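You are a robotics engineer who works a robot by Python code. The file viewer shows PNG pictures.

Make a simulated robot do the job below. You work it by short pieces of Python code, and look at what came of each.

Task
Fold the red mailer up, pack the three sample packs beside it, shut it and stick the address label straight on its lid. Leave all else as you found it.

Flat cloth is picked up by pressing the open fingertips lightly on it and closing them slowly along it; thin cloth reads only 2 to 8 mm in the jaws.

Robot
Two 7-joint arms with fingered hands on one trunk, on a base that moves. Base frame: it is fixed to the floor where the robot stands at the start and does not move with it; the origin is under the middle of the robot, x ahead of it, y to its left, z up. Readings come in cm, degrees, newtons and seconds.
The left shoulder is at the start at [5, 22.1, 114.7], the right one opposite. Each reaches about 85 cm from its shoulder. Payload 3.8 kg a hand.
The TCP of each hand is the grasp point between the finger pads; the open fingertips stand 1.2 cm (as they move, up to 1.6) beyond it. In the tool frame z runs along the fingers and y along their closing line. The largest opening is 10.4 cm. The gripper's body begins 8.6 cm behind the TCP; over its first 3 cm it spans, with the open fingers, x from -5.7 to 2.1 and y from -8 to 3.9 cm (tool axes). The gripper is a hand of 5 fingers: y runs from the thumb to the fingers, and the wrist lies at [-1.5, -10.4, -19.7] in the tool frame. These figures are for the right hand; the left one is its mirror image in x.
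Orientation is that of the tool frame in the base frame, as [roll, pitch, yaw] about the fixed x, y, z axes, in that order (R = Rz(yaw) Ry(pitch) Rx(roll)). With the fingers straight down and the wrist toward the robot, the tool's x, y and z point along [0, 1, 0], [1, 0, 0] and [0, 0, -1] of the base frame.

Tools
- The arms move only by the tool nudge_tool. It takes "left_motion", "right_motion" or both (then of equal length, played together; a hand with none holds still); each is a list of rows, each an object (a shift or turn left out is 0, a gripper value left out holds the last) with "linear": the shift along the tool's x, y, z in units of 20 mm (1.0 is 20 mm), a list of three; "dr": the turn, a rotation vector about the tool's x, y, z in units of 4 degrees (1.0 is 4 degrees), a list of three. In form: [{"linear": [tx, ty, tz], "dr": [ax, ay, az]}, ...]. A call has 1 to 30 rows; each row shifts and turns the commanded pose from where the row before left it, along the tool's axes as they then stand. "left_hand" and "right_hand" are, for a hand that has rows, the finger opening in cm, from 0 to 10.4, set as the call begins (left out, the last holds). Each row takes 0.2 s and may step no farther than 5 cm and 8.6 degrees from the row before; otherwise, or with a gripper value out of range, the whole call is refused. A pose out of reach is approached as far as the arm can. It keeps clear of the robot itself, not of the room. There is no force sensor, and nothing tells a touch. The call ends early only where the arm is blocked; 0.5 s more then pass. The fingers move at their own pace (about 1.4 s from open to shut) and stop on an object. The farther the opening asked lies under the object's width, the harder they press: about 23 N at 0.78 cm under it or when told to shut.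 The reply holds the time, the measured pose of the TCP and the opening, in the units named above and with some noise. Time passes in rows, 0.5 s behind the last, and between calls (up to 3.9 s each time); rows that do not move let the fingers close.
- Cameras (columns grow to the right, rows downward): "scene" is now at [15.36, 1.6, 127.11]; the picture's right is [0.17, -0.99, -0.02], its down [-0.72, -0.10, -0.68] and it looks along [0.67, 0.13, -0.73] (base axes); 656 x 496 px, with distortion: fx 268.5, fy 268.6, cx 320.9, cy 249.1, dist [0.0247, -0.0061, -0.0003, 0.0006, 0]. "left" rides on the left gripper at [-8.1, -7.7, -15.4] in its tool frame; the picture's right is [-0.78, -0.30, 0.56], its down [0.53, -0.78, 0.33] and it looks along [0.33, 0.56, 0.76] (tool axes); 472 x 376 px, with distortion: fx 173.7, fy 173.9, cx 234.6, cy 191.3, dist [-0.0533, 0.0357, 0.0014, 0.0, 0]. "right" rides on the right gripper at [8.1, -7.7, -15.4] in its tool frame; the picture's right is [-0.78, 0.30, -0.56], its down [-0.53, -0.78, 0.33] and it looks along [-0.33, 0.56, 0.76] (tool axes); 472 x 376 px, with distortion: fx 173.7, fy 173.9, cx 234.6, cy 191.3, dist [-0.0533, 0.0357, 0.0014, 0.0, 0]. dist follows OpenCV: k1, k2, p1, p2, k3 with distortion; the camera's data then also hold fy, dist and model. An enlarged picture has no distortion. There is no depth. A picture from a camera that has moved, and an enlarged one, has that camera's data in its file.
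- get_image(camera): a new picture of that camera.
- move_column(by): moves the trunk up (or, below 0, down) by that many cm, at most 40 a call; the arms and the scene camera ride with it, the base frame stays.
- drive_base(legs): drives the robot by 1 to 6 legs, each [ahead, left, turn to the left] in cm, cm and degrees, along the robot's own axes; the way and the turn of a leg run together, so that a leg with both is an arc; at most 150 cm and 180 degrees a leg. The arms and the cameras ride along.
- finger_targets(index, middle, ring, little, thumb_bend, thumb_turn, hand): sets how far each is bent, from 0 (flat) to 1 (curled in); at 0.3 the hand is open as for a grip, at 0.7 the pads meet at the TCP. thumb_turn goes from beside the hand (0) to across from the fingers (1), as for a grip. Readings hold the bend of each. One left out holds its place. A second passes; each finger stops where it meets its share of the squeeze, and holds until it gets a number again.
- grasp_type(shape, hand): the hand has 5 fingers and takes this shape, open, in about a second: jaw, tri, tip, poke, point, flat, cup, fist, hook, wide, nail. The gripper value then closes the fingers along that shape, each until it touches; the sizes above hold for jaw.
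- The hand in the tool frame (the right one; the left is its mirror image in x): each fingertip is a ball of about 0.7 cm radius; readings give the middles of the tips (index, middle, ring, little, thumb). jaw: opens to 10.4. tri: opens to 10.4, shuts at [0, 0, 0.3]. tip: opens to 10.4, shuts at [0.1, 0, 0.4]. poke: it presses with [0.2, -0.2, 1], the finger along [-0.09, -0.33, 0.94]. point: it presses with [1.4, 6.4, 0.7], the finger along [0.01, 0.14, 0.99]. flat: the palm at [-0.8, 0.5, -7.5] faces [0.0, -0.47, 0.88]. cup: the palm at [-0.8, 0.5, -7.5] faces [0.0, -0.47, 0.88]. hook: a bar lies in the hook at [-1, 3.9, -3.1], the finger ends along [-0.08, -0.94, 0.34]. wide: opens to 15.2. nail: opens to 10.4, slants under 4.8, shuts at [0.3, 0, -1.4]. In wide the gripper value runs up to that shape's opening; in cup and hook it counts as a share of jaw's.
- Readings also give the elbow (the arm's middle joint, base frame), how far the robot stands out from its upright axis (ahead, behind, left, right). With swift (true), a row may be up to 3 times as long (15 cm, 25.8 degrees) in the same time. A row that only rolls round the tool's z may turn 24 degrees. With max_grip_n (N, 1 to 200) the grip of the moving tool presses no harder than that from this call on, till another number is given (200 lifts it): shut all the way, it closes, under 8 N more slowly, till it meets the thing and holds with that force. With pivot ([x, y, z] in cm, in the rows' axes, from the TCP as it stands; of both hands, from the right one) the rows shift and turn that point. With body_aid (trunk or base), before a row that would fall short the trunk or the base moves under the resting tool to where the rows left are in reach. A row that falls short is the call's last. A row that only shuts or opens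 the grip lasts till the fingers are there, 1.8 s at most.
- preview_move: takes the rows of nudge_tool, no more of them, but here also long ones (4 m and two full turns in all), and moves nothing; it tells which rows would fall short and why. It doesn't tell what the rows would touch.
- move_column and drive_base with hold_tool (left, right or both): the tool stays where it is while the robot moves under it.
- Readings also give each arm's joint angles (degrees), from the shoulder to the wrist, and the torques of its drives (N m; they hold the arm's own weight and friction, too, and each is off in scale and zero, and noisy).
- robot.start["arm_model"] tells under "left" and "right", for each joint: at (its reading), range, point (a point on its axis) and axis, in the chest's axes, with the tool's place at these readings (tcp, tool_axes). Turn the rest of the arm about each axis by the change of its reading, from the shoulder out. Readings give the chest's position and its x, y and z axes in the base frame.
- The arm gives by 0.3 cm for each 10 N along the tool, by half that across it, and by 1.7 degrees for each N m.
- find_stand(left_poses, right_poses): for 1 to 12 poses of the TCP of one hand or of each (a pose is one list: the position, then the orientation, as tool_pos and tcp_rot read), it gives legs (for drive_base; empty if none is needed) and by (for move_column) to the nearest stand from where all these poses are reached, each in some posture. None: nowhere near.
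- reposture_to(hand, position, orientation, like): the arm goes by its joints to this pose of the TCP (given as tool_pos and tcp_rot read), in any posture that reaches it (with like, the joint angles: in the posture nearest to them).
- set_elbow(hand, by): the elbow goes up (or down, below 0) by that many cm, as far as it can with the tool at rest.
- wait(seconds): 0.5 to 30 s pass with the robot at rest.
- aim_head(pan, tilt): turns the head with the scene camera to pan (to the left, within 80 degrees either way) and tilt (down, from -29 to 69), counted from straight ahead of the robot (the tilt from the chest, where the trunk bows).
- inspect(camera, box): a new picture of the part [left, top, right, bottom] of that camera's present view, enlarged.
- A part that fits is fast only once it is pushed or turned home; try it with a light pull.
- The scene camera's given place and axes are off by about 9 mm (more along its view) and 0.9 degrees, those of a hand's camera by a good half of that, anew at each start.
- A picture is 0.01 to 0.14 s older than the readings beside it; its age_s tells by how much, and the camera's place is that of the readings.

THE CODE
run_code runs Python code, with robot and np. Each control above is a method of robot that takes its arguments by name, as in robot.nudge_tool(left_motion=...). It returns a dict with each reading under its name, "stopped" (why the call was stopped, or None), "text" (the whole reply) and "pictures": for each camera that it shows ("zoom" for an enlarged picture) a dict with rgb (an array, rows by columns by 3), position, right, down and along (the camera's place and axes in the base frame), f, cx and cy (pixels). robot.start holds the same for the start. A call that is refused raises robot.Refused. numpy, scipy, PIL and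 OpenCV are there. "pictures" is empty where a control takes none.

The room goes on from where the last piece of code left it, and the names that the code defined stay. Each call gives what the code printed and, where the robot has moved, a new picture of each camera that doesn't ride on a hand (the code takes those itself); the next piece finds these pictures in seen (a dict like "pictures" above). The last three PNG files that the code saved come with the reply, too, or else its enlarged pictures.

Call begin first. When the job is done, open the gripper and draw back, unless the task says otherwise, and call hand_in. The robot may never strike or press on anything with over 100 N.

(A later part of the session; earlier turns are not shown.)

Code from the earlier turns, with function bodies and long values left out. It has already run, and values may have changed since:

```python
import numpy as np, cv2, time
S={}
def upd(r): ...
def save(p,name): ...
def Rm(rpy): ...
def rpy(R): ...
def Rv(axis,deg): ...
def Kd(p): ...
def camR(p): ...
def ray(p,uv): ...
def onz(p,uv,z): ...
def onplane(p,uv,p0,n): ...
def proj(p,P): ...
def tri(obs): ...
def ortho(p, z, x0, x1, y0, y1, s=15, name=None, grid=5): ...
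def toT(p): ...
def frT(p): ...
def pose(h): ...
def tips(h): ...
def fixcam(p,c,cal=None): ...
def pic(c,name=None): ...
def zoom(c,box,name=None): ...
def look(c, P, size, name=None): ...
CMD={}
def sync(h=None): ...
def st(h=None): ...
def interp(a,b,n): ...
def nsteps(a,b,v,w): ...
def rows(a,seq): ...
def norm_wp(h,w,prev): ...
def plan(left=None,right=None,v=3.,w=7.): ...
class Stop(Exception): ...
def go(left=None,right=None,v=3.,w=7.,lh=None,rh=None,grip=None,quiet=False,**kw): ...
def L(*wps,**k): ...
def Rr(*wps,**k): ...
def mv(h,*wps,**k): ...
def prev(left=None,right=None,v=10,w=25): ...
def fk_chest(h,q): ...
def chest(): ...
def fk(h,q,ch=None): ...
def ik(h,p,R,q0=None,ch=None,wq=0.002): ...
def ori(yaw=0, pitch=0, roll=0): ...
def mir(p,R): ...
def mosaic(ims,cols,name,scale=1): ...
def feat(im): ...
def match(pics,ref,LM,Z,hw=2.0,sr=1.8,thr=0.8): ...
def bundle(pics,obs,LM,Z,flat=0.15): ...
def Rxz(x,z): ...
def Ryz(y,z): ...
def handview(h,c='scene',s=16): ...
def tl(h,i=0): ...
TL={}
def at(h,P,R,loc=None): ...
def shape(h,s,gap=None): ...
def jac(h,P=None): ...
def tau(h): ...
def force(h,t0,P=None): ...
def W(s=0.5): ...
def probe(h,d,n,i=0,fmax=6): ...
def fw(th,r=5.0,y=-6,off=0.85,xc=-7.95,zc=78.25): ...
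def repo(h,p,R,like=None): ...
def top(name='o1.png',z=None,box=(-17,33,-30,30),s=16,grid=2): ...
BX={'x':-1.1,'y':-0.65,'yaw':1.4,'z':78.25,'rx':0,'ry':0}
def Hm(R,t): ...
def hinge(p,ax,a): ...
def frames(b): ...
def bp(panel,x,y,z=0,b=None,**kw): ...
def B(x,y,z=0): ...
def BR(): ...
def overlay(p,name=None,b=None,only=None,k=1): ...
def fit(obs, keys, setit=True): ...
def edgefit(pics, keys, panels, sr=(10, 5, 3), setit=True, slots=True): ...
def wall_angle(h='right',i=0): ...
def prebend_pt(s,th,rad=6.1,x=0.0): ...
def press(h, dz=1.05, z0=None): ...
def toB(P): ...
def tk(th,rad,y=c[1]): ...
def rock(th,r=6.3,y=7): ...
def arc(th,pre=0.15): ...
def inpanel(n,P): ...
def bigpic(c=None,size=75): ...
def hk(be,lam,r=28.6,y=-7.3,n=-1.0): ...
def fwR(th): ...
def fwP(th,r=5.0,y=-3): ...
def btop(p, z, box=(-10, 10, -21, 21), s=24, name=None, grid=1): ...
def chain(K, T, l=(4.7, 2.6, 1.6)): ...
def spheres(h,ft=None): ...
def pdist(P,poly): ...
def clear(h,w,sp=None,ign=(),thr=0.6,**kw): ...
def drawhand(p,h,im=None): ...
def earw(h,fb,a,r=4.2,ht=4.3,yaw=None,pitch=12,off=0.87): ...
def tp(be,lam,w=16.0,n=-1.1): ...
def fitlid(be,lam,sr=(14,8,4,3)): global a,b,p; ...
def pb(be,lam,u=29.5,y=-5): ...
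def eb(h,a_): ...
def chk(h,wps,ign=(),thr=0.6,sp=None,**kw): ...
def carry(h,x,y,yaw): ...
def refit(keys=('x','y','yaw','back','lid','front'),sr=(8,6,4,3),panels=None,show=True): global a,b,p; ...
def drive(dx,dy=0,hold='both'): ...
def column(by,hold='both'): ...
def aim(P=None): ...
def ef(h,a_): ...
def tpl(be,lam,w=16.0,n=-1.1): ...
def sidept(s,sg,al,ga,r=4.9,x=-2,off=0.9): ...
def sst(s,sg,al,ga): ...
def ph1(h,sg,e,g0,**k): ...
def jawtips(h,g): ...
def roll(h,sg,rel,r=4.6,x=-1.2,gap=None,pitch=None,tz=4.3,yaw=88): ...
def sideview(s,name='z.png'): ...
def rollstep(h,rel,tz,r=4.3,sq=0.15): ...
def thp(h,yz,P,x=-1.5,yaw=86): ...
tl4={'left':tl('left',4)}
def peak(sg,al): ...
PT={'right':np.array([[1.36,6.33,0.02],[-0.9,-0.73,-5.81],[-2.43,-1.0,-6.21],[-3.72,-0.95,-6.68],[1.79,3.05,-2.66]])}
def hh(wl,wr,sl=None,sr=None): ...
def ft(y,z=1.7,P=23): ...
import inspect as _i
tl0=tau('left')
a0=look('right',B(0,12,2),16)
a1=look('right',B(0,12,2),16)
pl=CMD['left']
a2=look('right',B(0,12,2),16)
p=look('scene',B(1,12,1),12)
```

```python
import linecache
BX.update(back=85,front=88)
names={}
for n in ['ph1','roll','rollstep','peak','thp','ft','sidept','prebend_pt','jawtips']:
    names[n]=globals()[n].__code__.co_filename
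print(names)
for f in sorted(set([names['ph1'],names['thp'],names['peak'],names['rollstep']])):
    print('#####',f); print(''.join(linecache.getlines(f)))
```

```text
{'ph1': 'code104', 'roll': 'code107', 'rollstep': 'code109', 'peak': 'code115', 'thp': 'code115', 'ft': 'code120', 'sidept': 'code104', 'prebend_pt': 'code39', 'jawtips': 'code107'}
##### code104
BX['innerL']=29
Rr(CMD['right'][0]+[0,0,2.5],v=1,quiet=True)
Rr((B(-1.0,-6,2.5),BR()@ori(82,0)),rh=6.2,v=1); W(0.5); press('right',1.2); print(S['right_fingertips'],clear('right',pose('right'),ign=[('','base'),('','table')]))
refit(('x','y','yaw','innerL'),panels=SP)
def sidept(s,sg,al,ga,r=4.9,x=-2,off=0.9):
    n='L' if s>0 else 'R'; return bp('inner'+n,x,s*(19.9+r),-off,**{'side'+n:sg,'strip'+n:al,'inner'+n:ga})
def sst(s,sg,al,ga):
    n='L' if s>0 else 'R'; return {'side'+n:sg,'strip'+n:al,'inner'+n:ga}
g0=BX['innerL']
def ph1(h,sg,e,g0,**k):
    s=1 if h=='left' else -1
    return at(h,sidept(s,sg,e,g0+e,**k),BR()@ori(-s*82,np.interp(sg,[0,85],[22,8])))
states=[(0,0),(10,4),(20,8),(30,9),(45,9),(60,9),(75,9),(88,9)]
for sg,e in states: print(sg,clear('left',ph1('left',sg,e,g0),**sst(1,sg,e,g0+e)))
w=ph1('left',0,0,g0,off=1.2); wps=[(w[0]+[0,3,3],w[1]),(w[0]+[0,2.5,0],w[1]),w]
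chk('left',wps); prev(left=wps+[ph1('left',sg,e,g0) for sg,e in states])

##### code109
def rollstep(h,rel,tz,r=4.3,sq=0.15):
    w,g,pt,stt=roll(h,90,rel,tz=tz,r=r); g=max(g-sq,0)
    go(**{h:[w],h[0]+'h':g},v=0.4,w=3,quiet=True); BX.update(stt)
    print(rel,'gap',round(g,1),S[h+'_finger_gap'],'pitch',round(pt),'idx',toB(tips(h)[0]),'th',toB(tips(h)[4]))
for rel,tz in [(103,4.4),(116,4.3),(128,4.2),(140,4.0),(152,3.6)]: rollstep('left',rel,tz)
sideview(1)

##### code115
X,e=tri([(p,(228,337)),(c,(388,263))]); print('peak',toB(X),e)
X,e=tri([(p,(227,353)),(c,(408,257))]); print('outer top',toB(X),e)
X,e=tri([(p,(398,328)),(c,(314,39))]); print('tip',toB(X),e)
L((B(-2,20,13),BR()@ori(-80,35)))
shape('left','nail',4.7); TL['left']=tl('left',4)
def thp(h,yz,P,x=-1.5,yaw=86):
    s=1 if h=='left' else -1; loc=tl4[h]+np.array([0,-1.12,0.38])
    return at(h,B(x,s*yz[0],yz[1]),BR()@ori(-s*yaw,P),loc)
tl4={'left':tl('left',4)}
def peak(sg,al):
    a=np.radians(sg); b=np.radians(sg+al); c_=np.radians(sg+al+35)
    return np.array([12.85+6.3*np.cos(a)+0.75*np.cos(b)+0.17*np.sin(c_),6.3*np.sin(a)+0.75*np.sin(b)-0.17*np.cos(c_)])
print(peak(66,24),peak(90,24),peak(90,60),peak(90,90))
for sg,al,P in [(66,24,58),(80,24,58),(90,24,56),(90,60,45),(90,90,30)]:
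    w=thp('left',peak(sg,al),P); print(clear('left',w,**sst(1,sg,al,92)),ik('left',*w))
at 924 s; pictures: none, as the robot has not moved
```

```python
L(CMD['left'][0]+[-1,0,3],v=1.5,quiet=True)
shape('left','jaw',6.2)
Rr(at('right',B(-2,-12,13),BR()@ori(82,10)),v=2,quiet=True)
shape('right','nail',4.7); TL['right']=tl('right',4); tl4['right']=tl('right',4); print(tl4)
for y in (6,5,4,3):
    print(y,clear('left',(B(-1.0,y,0.9),BR()@ori(-82,0)),ign=[('','base'),('','table')],thr=1.0))
wl=[(B(-1,4,12),BR()@ori(-82,0)),(B(-1,4,2.5),BR()@ori(-82,0))]
chk('left',wl); 
g0=BX['innerR']
w=ph1('right',0,0,g0,off=1.2,x=-1.3); wr=[(w[0]+[0,-3,8],w[1]),(w[0]+[0,-3,0],w[1]),w]
chk('right',wr)
states=[(0,0),(10,4),(20,8),(30,9),(45,9),(60,9),(75,9),(88,9)]
for sg,e in states: print(sg,clear('right',ph1('right',sg,e,g0,x=-1.3),**sst(-1,sg,e,g0+e)),hh(wl[1],ph1('right',sg,e,g0,x=-1.3)))
prev(right=wr+[ph1('right',sg,e,g0,x=-1.3) for sg,e in states]); prev(left=wl)
print(toB(w[0]),w[0])
p=look('scene',B(0,-25,2),40); save(overlay(p),'z.png')
```

```text
left jaw [[-0.6, 3.83, 0.45], [1.08, 3.85, 0.34], [2.67, 3.79, -0.01], [4.15, 4.16, -1.18], [0.1, -3.95, 0.3]] 6.19
right nail [[0.13, 3.11, -1.4], [-0.88, -0.42, -4.66], [-2.54, -0.79, -5.65], [-3.68, -0.83, -6.16], [0.09, -3.15, -1.53]] 4.7
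{'left': array([-0.08, -3.1 , -1.4 ]), 'right': array([ 0.09, -3.15, -1.53])}
6 thumb2/innerL 0.6 thumb3/innerL 0.7
5 
4 
3 
  step 9 of 12 [ -0.6  -23.67   2.52] middle2/innerR 0.6
  step 11 of 12 [ -0.72 -20.68   2.52] thumb3/innerR 0.3
0 thumb3/innerR -0.0 ('middle1', 'index2', np.float64(14.8))
10 thumb3/innerR -0.0 ('middle1', 'index2', np.float64(13.7))
20 thumb3/innerR -0.0 ('middle1', 'index2', np.float64(12.2))
30 thumb3/innerR -0.0 ('middle1', 'index2', np.float64(11.0))
45 thumb3/innerR -0.0 ('middle1', 'index2', np.float64(8.8))
60 thumb3/innerR -0.0 ('middle1', 'index2', np.float64(6.2))
75 thumb3/innerR -0.0 ('middle1', 'index2', np.float64(3.4))
88 thumb3/innerR 0.0 ('middle1', 'index2', np.float64(0.9))
every row is in reach
right fingertips at the last pose, as now bent (base frame): [[48.6, 18.4, 89.2], [50.3, 14.8, 91.9], [51.9, 14.6, 92.8], [53.1, 14.7, 93.4], [49.7, 12.4, 88.4]]
every row is in reach
left fingertips at the last pose, as now bent (base frame): [[46.9, 21.1, 80.4], [48.4, 21.9, 80.4], [49.9, 22.6, 80.8], [51.4, 23.0, 82.0], [44.0, 28.3, 80.5]]
[ -0.72 -20.68   2.52] [ -3.41 -22.58  80.77]
at 933 s; pictures: scene, z.png
```

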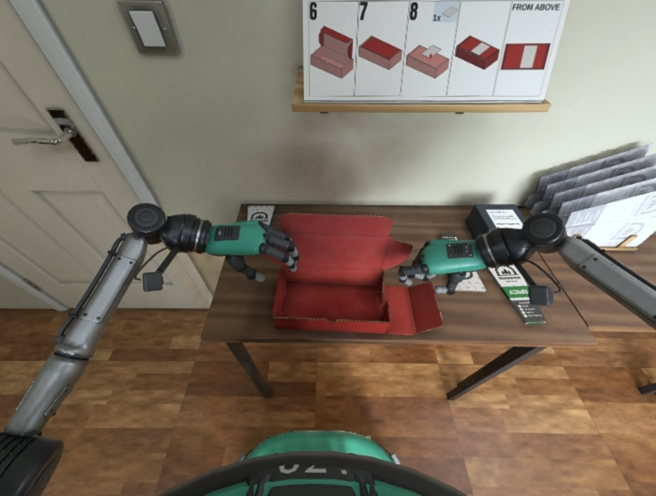

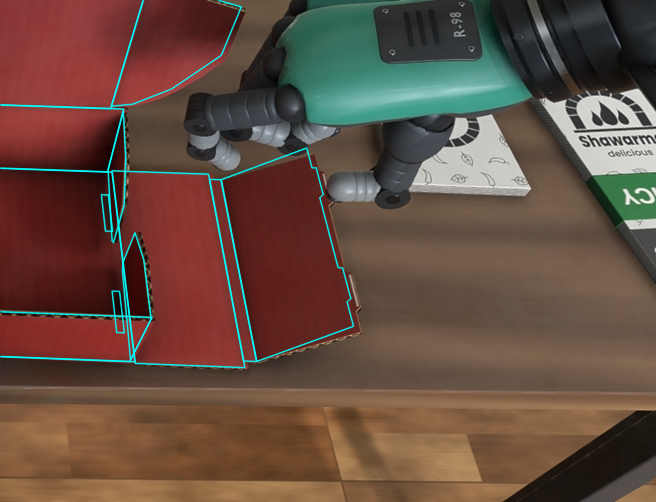

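```python
wl=[(B(-1,5.5,12),BR()@ori(-82,0)),(B(-1,5.5,2.5),BR()@ori(-82,0))]
chk('left',wl)
L(*wl,v=1.5,quiet=True); press('left',1.2)
refit(('x','y','yaw','innerR'),panels=['sideR','stripR','innerR','front'],show=False)
g0=BX['innerR']
w=ph1('right',0,0,g0,off=1.2,x=-1.3); wr=[(w[0]+[0,-3.5,8],w[1]),(w[0]+[0,-3.5,0],w[1]),w]
chk('right',wr)
Rr(*wr,v=1.5,quiet=True)
sideview(-1)
```

```text
press [  2.69  -0.98 -23.54] [-2.58 -0.16 79.11 -0.87  0.07 79.03 -2.81  7.54 79.11]
{'x': -1.9, 'y': -1.91, 'yaw': -2.4, 'innerR': 39.4} n 181 med px 0.78
  step 11 of 14 [ -0.63 -23.33   1.94] middle2/innerR 0.5 middle3/innerR 0.6
  step 13 of 14 [ -0.72 -21.     1.94] thumb3/innerR 0.3
at 942 s; pictures: scene, z.png
```

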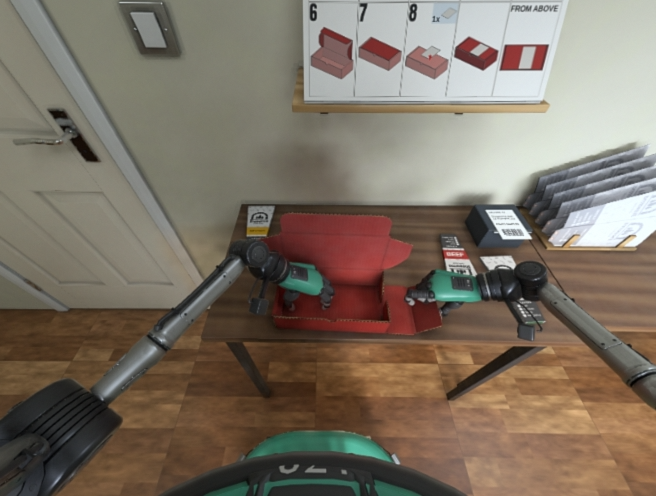

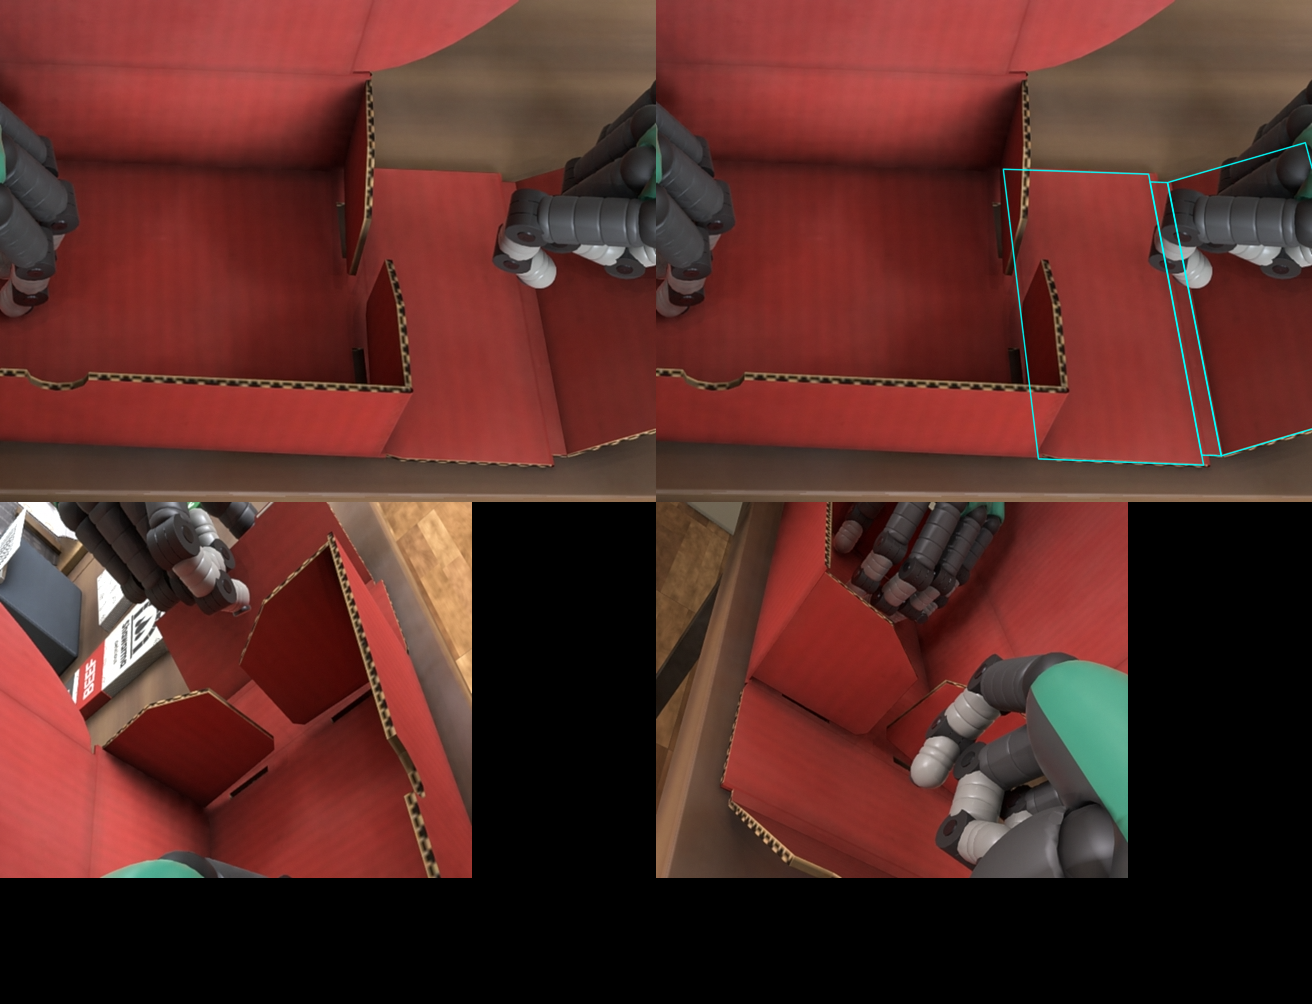

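```python
ims=[]
for grp in ([(0,0),(5,2),(10,4),(20,8),(30,9),(38,9),(45,9)],[(52,9),(60,9),(68,9),(75,9)],[(82,9),(88,9),(90,11),(90,14)]):
    Rr(*[ph1('right',sg,e,g0,x=-1.3) for sg,e in grp],v=0.7,quiet=True)
    sg,e=grp[-1]; BX.update(sst(-1,sg,e,g0+e))
    ims+= [overlay(look('scene',B(0,-13,6),30),only=['sideR','stripR','innerR']),look('left',B(0,-14,6),24)]
mosaic(ims,2,'z.png')
```

```text
at 950 s; pictures: scene, z.png
```

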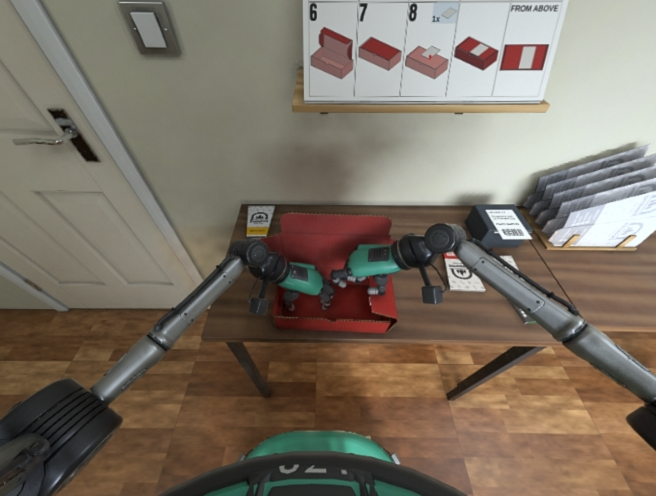

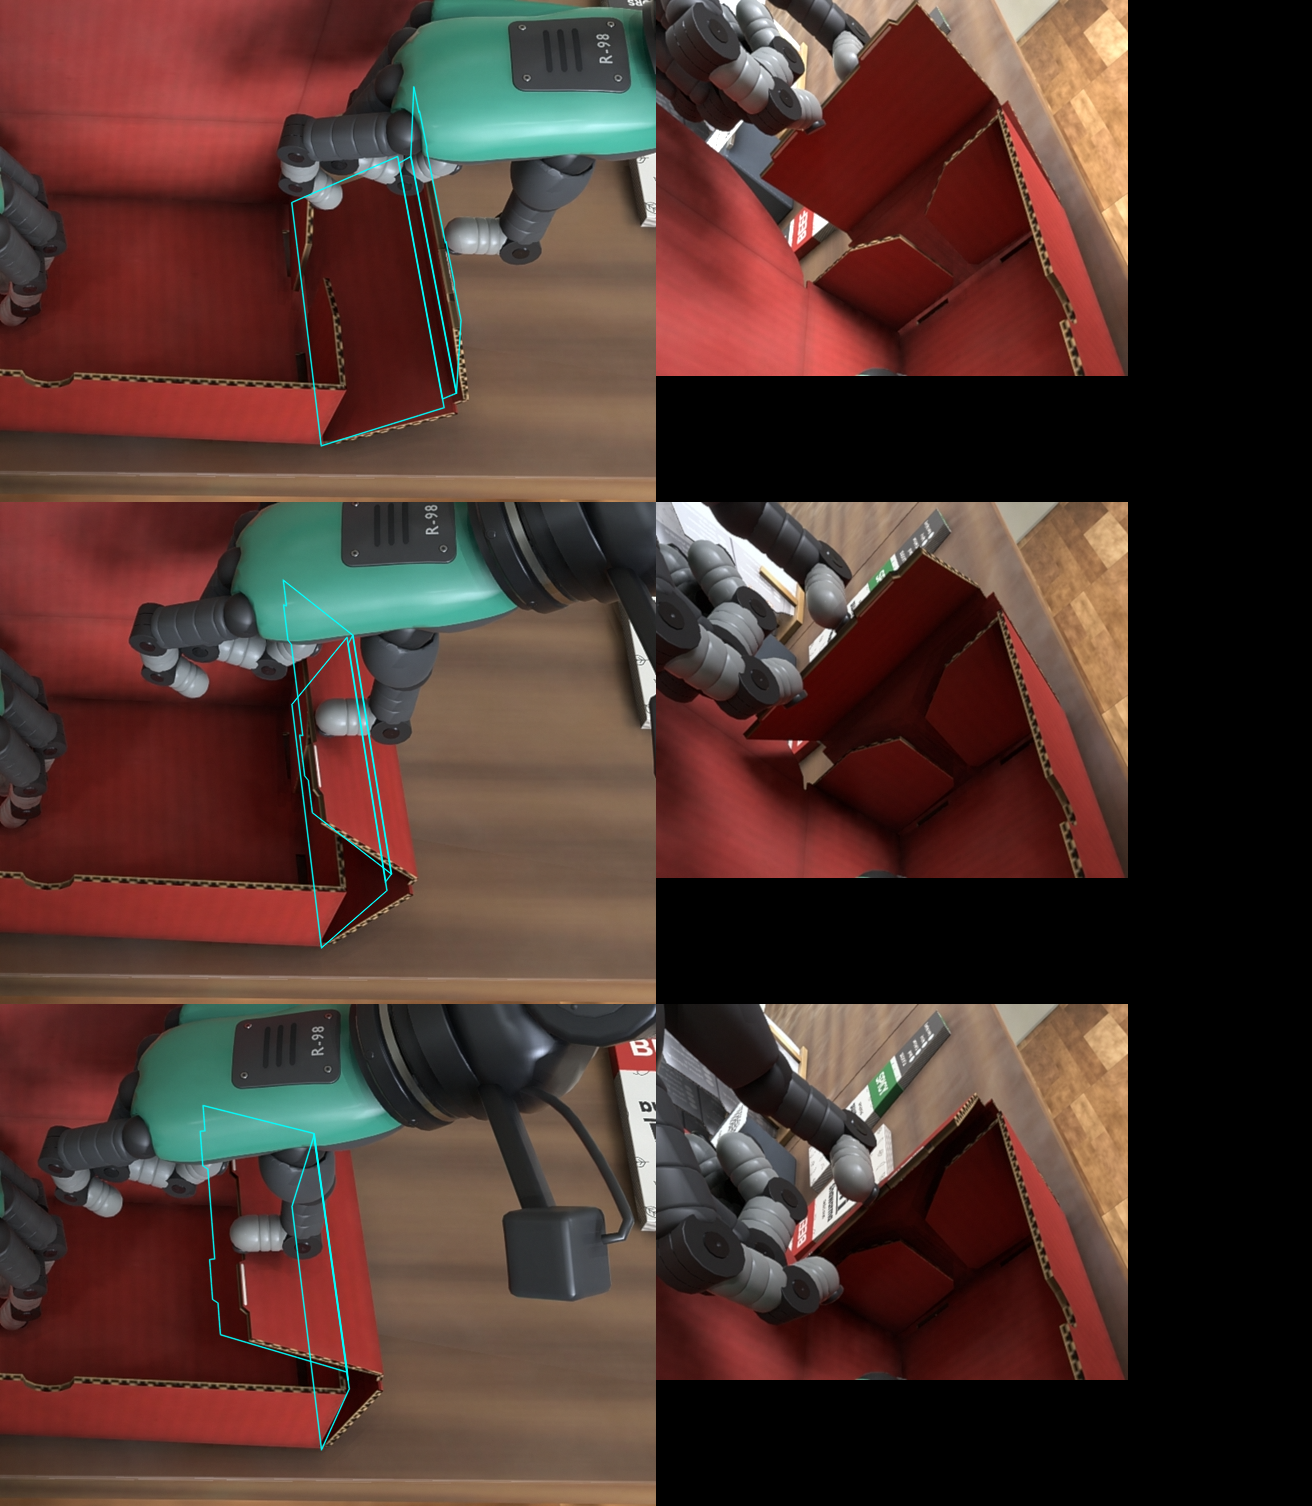

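```python
Rr(*[ph1('right',sg,e,g0,x=-1.3) for sg,e in [(82,9),(72,6),(62,3),(52,0)]],v=1,quiet=True)
Rr(CMD['right'][0]+[0,-5,2.5],CMD['right'][0]+[0,-13,3],v=1.5,quiet=True)
p=look('scene',B(0,-13,6),30); a=look('left',B(0,-14,6),24)
BX.update(sideR=48,stripR=3,innerR=45)
mosaic([p,overlay(p,only=['sideR','stripR','innerR']),a,overlay(a,only=['sideR','stripR','innerR'])],2,'z.png')
```

```text
at 955 s; pictures: scene, z.png
```

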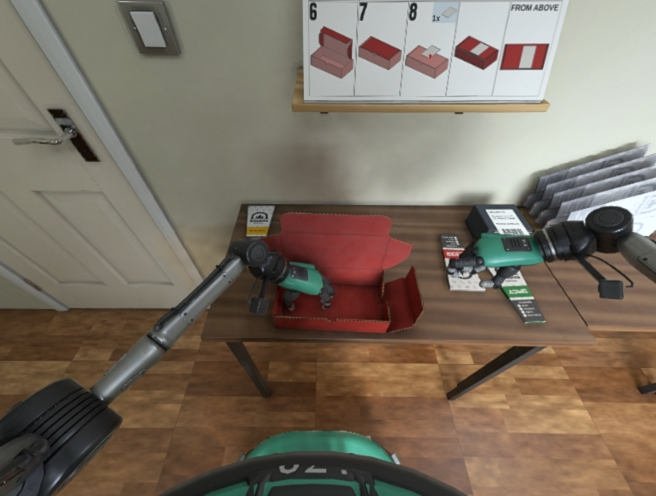

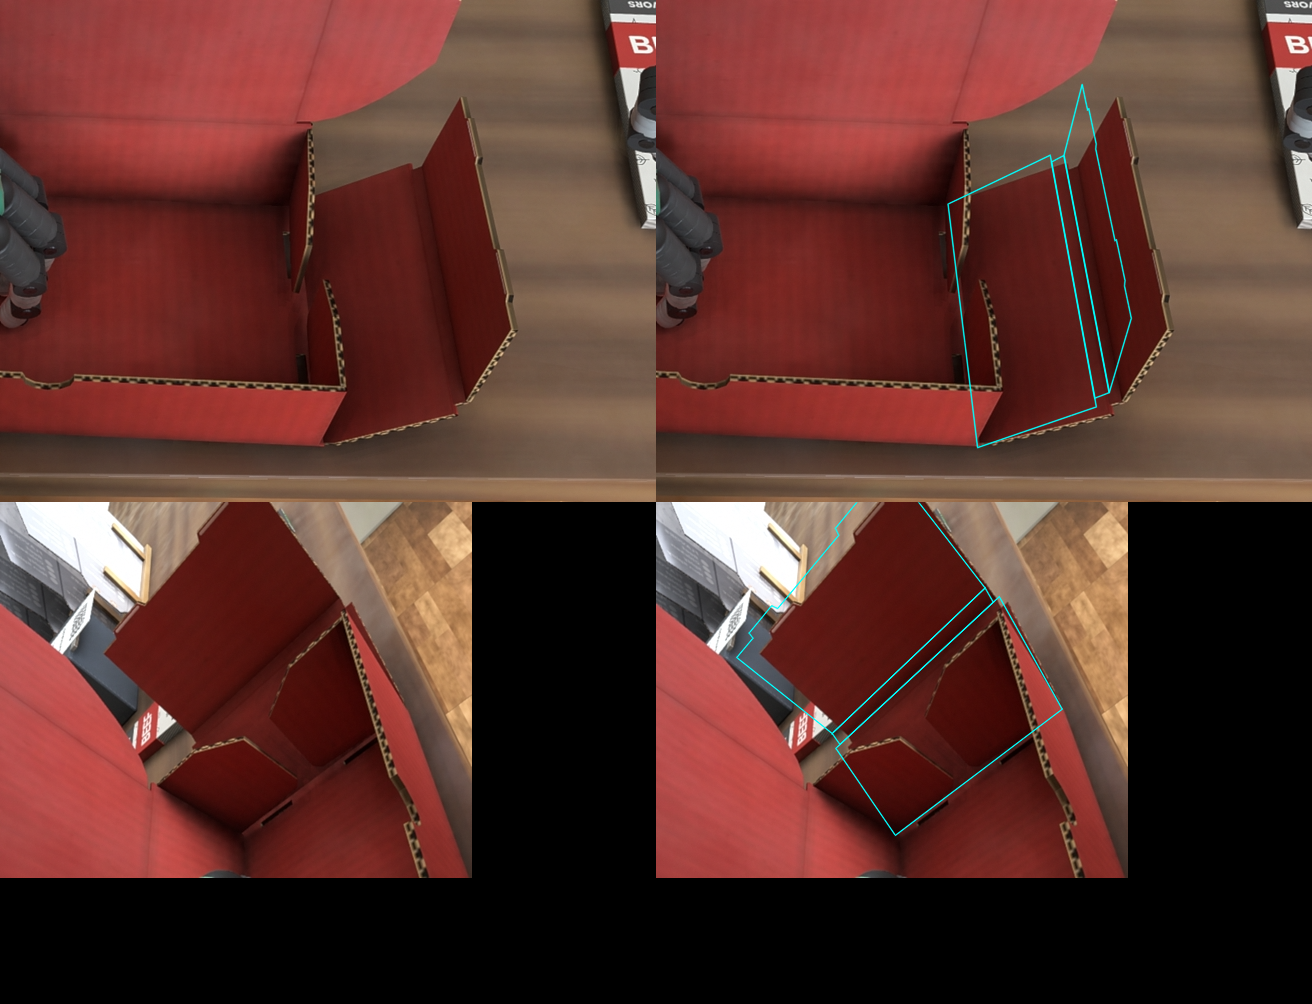

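```python
BX.update(sideR=39,stripR=2,innerR=42)
edgefit([p,a],['sideR','innerR'],['sideR','innerR'],sr=(8,5,3))
shape('right','jaw',5.4)
def roll2(h,sg,rel,r=4.0,x=-1.2,tz=4.3,pmax=34,yaw=88,gap=None):
    s=1 if h=='left' else -1; al=np.interp(rel,[30,50,90,180],[2,10,30,90]); ga=rel-al
    F=toB(sidept(s,sg,al,ga,r=r,x=x,off=0.87)); a_=np.radians(sg)
    T=np.array([x,s*(12.85+tz*np.cos(a_)+0.93*np.sin(a_)),tz*np.sin(a_)-0.93*np.cos(a_)]); d=F-T
    g=np.hypot(d[1],d[2])-1.5; pitch=np.degrees(np.arctan2(d[2],-s*d[1])); raw=(round(g,1),round(pitch))
    pitch=min(pitch,pmax); g=g if gap is None else gap
    R=BR()@ori(-s*yaw,pitch); ft_=jawtips(h,g); loc=np.array([0,ft_[0,1],0.35])
    return at(h,B(*F),R,loc),g,pitch,sst(s,sg,al,ga),raw
for sg,rel,pm in [(35,44,18),(45,50,18),(55,60,22),(65,72,28),(73,82,34),(80,90,36),(86,92,36),(90,92,36)]:
    w,g,pt,stt,raw=roll2('right',sg,rel,pmax=pm,gap=5.0); sp=spheres('right',jawtips('right',g))
    print(sg,rel,raw,toB(w[0]),round(pt),clear('right',w,sp=sp,**stt),hh(pose('left'),w,sr=sp))
```

```text
{'sideR': 36.67, 'innerR': 50.04} n 58 med px 1.21
right jaw [[0.59, 3.38, 0.4], [-1.15, 3.5, 0.39], [-2.7, 3.56, -0.02], [-4.2, 3.72, -1.22], [0.02, -3.46, 0.29]] 5.39
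35 44 (np.float64(5.5), 118) [ -1.31 -23.33   7.23] 18 ring2/innerR -0.7 ring3/innerR -0.7 middle2/innerR -0.5 middle3/innerR -0.5 index2/innerR -0.4 index3/innerR -0.4 little2/innerR -0.3 ('little1', 'ring2', np.float64(19.5))
45 50 (np.float64(5.5), 104) [ -1.31 -21.4    8.47] 18 ring2/innerR -0.1 ring3/innerR -0.1 middle2/innerR -0.1 middle3/innerR -0.0 index3/innerR -0.0 index2/innerR 0.0 little2/innerR 0.2 ('little1', 'ring2', np.float64(17.9))
55 60 (np.float64(5.4), 88) [ -1.31 -18.91   8.98] 22 index3/innerR -0.0 middle3/innerR 0.0 ring3/innerR 0.3 middle2/innerR 0.6 ('little1', 'ring3', np.float64(15.8))
65 72 (np.float64(5.2), 70) [ -1.3  -16.22   8.63] 28 middle3/innerR -0.0 index3/innerR 0.0 ring3/innerR 0.4 ('little1', 'ring3', np.float64(13.4))
73 82 (np.float64(5.0), 56) [ -1.3  -14.16   7.75] 34 middle3/innerR -0.0 index3/innerR 0.0 ring3/innerR 0.4 ('little1', 'ring3', np.float64(11.4))
80 90 (np.float64(4.9), 44) [ -1.3  -12.69   6.86] 36 middle3/innerR -0.0 index3/innerR 0.0 ring3/innerR 0.4 ('middle1', 'middle3', np.float64(9.9))
86 92 (np.float64(4.8), 36) [ -1.3  -11.77   6.36] 36 middle3/innerR -0.0 index3/innerR 0.0 thumb3/sideR 0.2 ring3/innerR 0.4 ('middle1', 'middle3', np.float64(8.9))
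90 92 (np.float64(4.8), 32) [ -1.3  -11.32   6.26] 32 middle3/innerR -0.0 index3/innerR 0.0 thumb3/sideR 0.2 ring3/innerR 0.4 thumb3/earFR 0.4 ('middle1', 'middle3', np.float64(8.3))
at 959 s; pictures: scene
```

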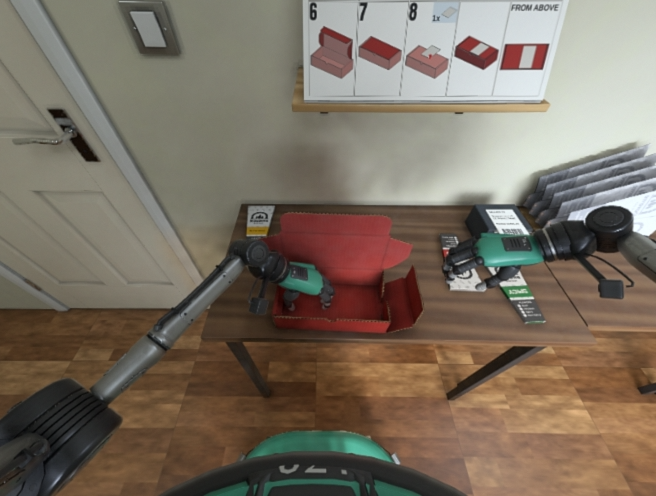

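```python
Rr(None,rh=5.0,quiet=True)
plan1=[(35,46,18),(45,50,18),(55,60,22),(65,72,28),(73,82,34),(80,90,36),(86,92,36),(90,92,36)]
seq=[roll2('right',sg,rel,pmax=pm,gap=5.0)[0] for sg,rel,pm in plan1]
w=(seq[0][0]+[0,-2.5,0],seq[0][1])
chk('right',[w]); prev(right=[w]+seq)
Rr(w,v=1.5,quiet=True); Rr(*seq[:4],v=0.7,quiet=True)
BX.update(roll2('right',65,72)[3]); i1=overlay(look('scene',B(0,-13,6),30),only=['sideR','stripR','innerR']); i2=look('left',B(0,-14,6),24)
Rr(*seq[4:],v=0.5,quiet=True)
BX.update(roll2('right',90,92)[3]); i3=overlay(look('scene',B(0,-13,6),30),only=['sideR','stripR','innerR']); i4=look('left',B(0,-14,6),24)
mosaic([i1,i2,i3,i4],2,'z.png'); st()
```

```text
every row is in reach
right fingertips at the last pose, as now bent (base frame): [[49.0, 12.7, 85.9], [50.6, 13.3, 85.9], [52.2, 13.6, 86.3], [53.8, 13.6, 87.4], [51.1, 7.8, 82.6]]
left pos [-2.32  3.58 79.39] rpy [179.6  -0.1   5.8] err [ 0.25 -0.01  1.11] [-0.4 -0.1  0.2] gap 6.06 q [ 23.  18. -37.  85.  57. -70. -57.]
right pos [ -3.47 -13.11  84.58] rpy [147.6   0.3 175.3] err [0.2  0.07 0.07] [ 0.2 -0.3 -0.3] gap 5.04 q [ 15.  39. -25.  81. 113. -69. -94.]
at 967 s; pictures: scene, z.png
```

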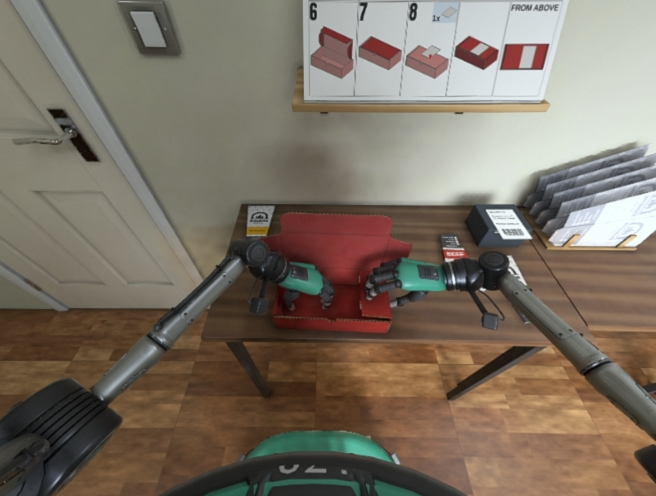

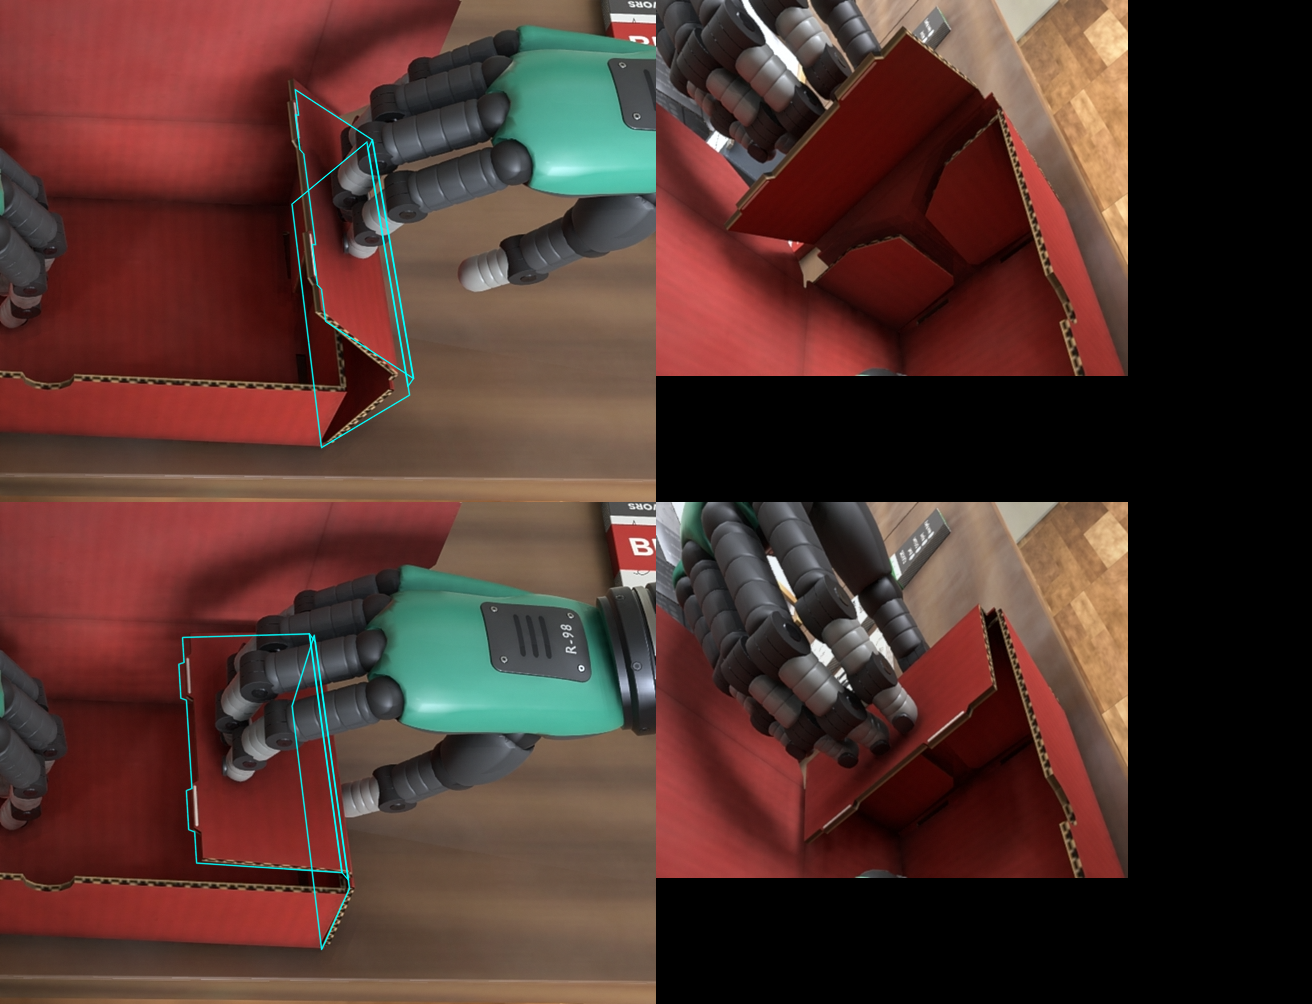

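```python
for rel,tz in [(103,4.4),(116,4.3),(128,4.2),(140,4.0),(152,3.6)]: rollstep('right',rel,tz)
i1=overlay(look('scene',B(0,-13,6),30),only=['sideR','stripR','innerR']); i2=look('left',B(0,-13,4),20)
for rel,tz in [(162,2.9),(171,2.6)]: rollstep('right',rel,tz,r=4.4)
i3=overlay(look('scene',B(0,-13,6),30),only=['sideR','stripR','innerR']); i4=look('left',B(0,-13,4),20)
mosaic([i1,i2,i3,i4],2,'z.png')
```

```text
103 gap 4.6 4.39 pitch 21 idx [-1.66 -8.14  6.41] th [ -1.37 -13.64   4.42]
116 gap 4.3 4.2 pitch 13 idx [-1.77 -8.02  5.54] th [ -1.45 -13.67   4.41]
128 gap 3.9 3.81 pitch 5 idx [-1.78 -8.6   4.69] th [ -1.34 -13.61   4.41]
140 gap 3.4 3.44 pitch -2 idx [-1.63 -9.14  4.09] th [ -1.25 -13.62   4.28]
152 gap 2.8 2.86 pitch -6 idx [-1.58 -9.99  3.62] th [ -1.18 -13.5    3.96]
162 gap 2.2 2.2 pitch -6 idx [ -1.59 -10.58   3.01] th [ -1.07 -13.5    3.39]
171 gap 1.6 1.93 pitch -8 idx [ -1.6  -10.93   2.62] th [ -1.15 -13.51   3.13]
at 975 s; pictures: scene, z.png
```

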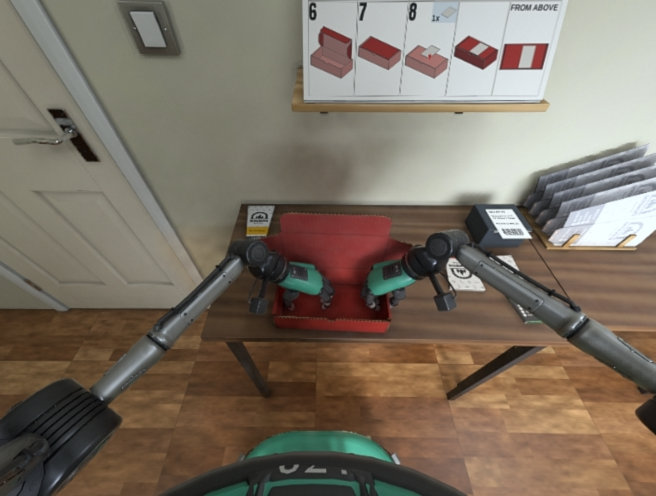

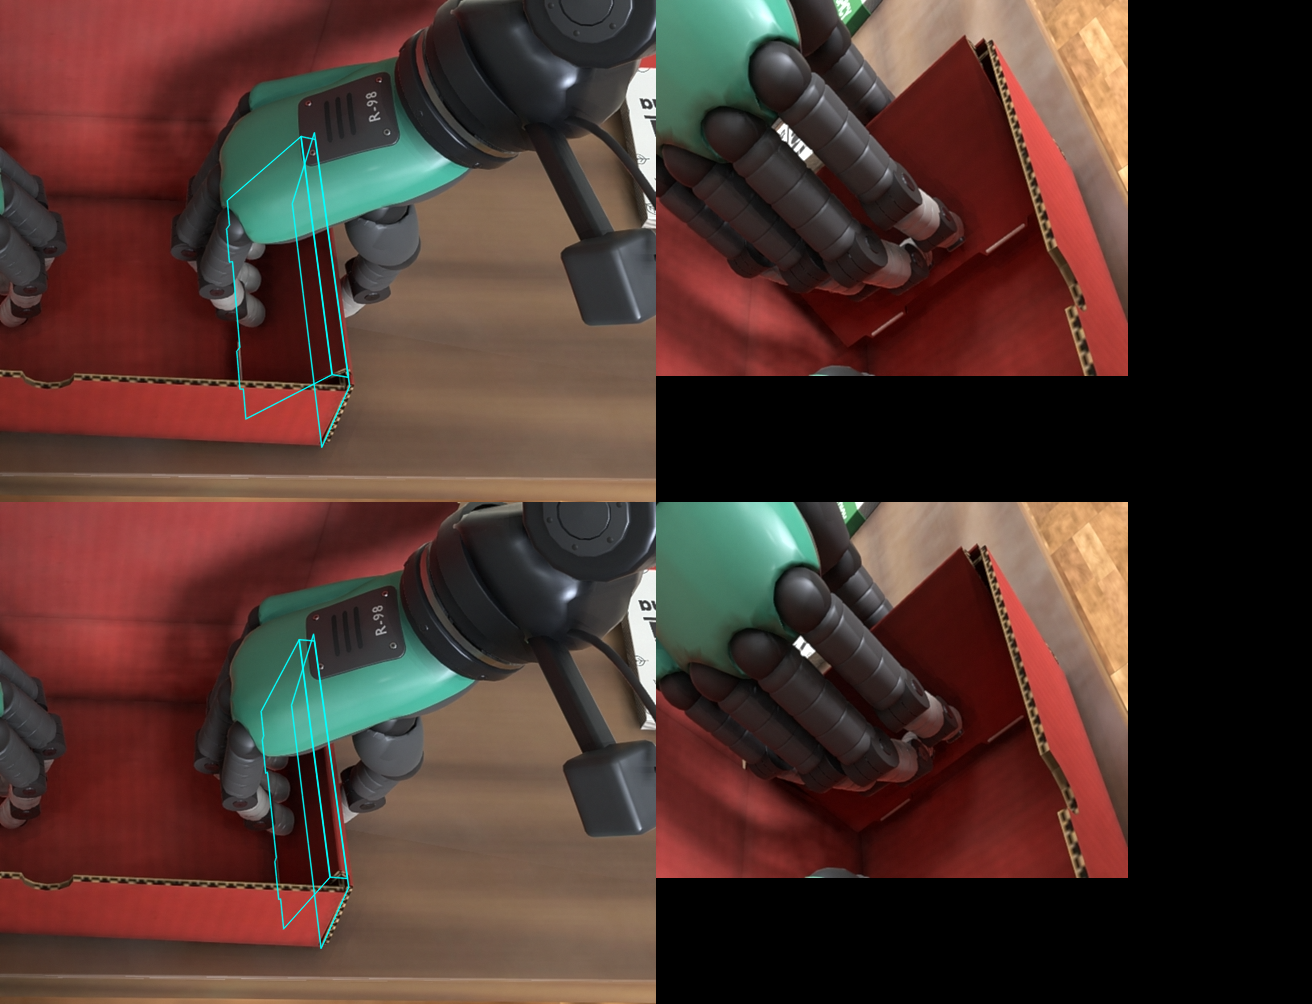

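```python
w=(B(-1.2,-12.45,2.5),BR()@ori(88,-3))
Rr(w,rh=0.9,v=0.3,w=3,quiet=True); W(0.5); print(S['right_finger_gap'],toB(tips('right')[0]),toB(tips('right')[4]))
Rr(None,None,rh=0,quiet=True); W(1); print(S['right_finger_gap'],toB(tips('right')[0]),toB(tips('right')[4]))
BX.update(sst(-1,90,45,135))
p=look('scene',B(-2,-12,2),10); a=look('left',B(3.3,-12,0.3),8); b=look('left',B(-3.3,-12,0.3),8); c=look('right',B(-6,-12.4,6),6)
mosaic([p,a,b,c],2,'z.png')
```

```text
1.68 [ -1.5  -11.26   2.49] [ -1.05 -13.46   2.75]
1.67 [ -1.56 -11.29   2.62] [ -0.98 -13.55   2.82]
at 979 s; pictures: scene, z.png
```

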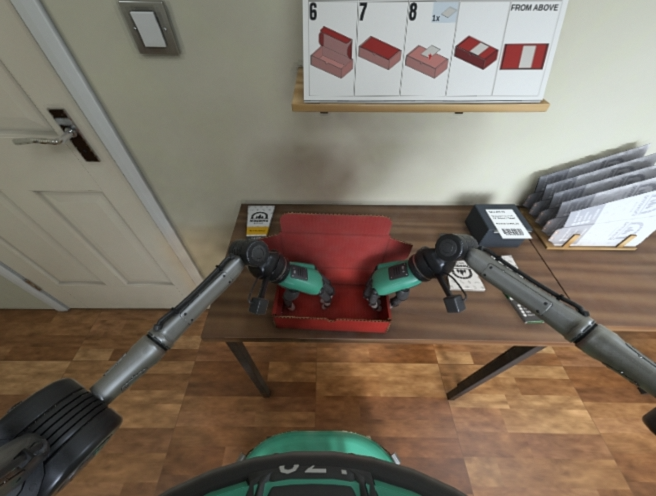

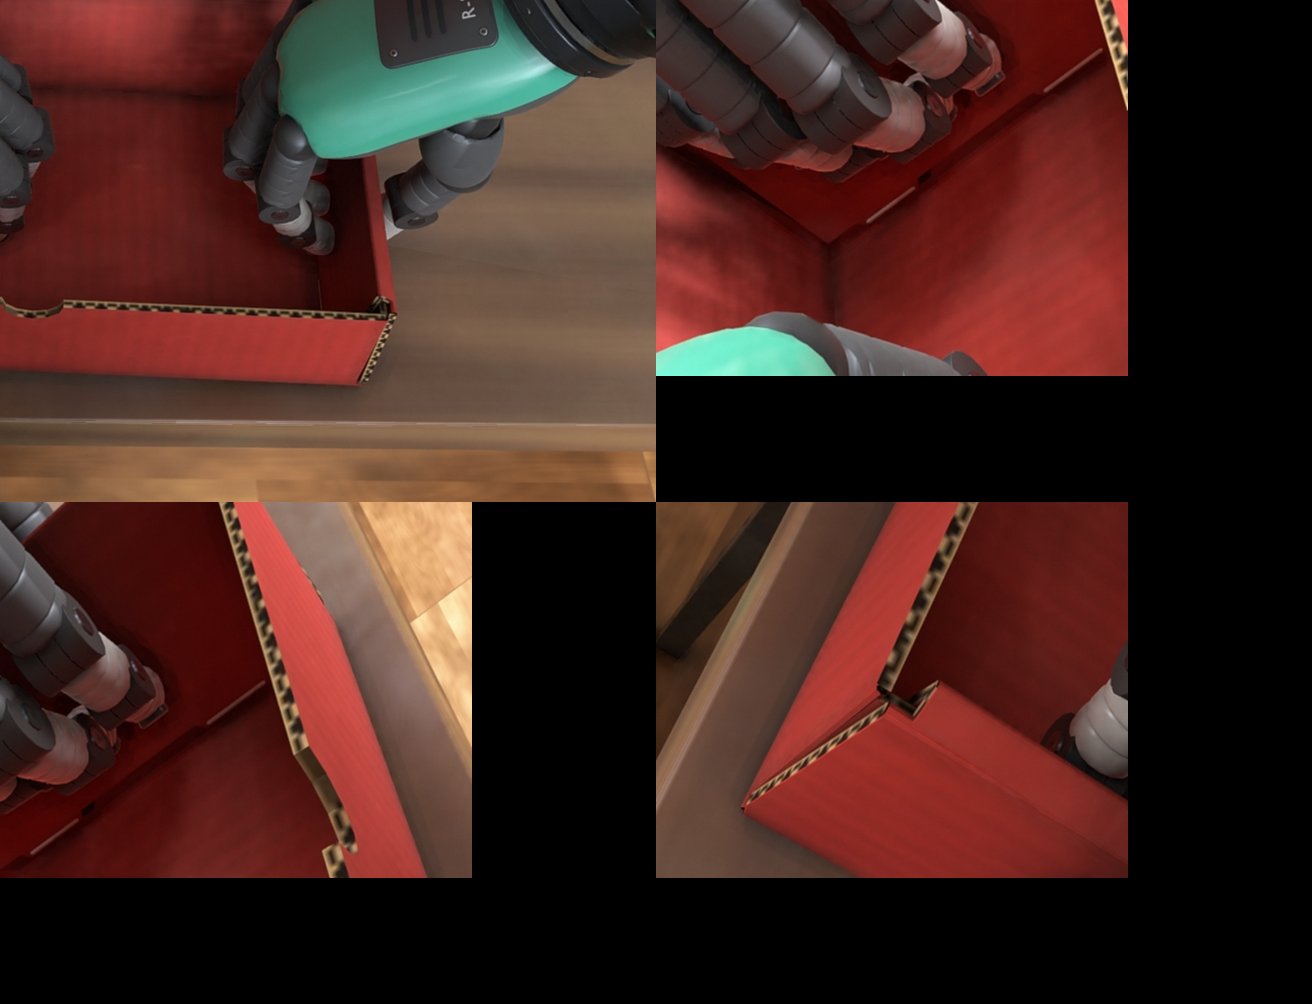

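```python
Rr(CMD['right'][0]+[0,0,0.4],quiet=True)
Rr(None,None,rh=2.6,quiet=True); W(0.6)
Rr(CMD['right'][0]+[0,0.5,0],None,rh=5,quiet=True); W(0.6)
Rr(CMD['right'][0]+[0,0.8,1.5],CMD['right'][0]+[0,0.5,9],v=1.2,quiet=True)
Rr((B(-2,-20,13),BR()@ori(80,35)),quiet=True)
shape('right','nail',4.7); TL['right']=tl('right',4); tl4['right']=tl('right',4)
BX.update(sst(-1,66,24,92))
p=look('scene',B(-2,-12,5),14); a=look('left',B(0,-12,5),16); c=look('right',B(-3,-13,5),14)
o=['sideR','stripR','innerR']
mosaic([p,overlay(p,only=o),c,overlay(c,only=o),a,overlay(a,only=o)],2,'z.png')
```

```text
right nail [[0.0, 3.06, -1.38], [-0.88, -0.38, -4.64], [-2.5, -0.72, -5.56], [-3.74, -0.79, -6.13], [0.09, -3.02, -1.58]] 4.68
at 990 s; pictures: scene, z.png
```

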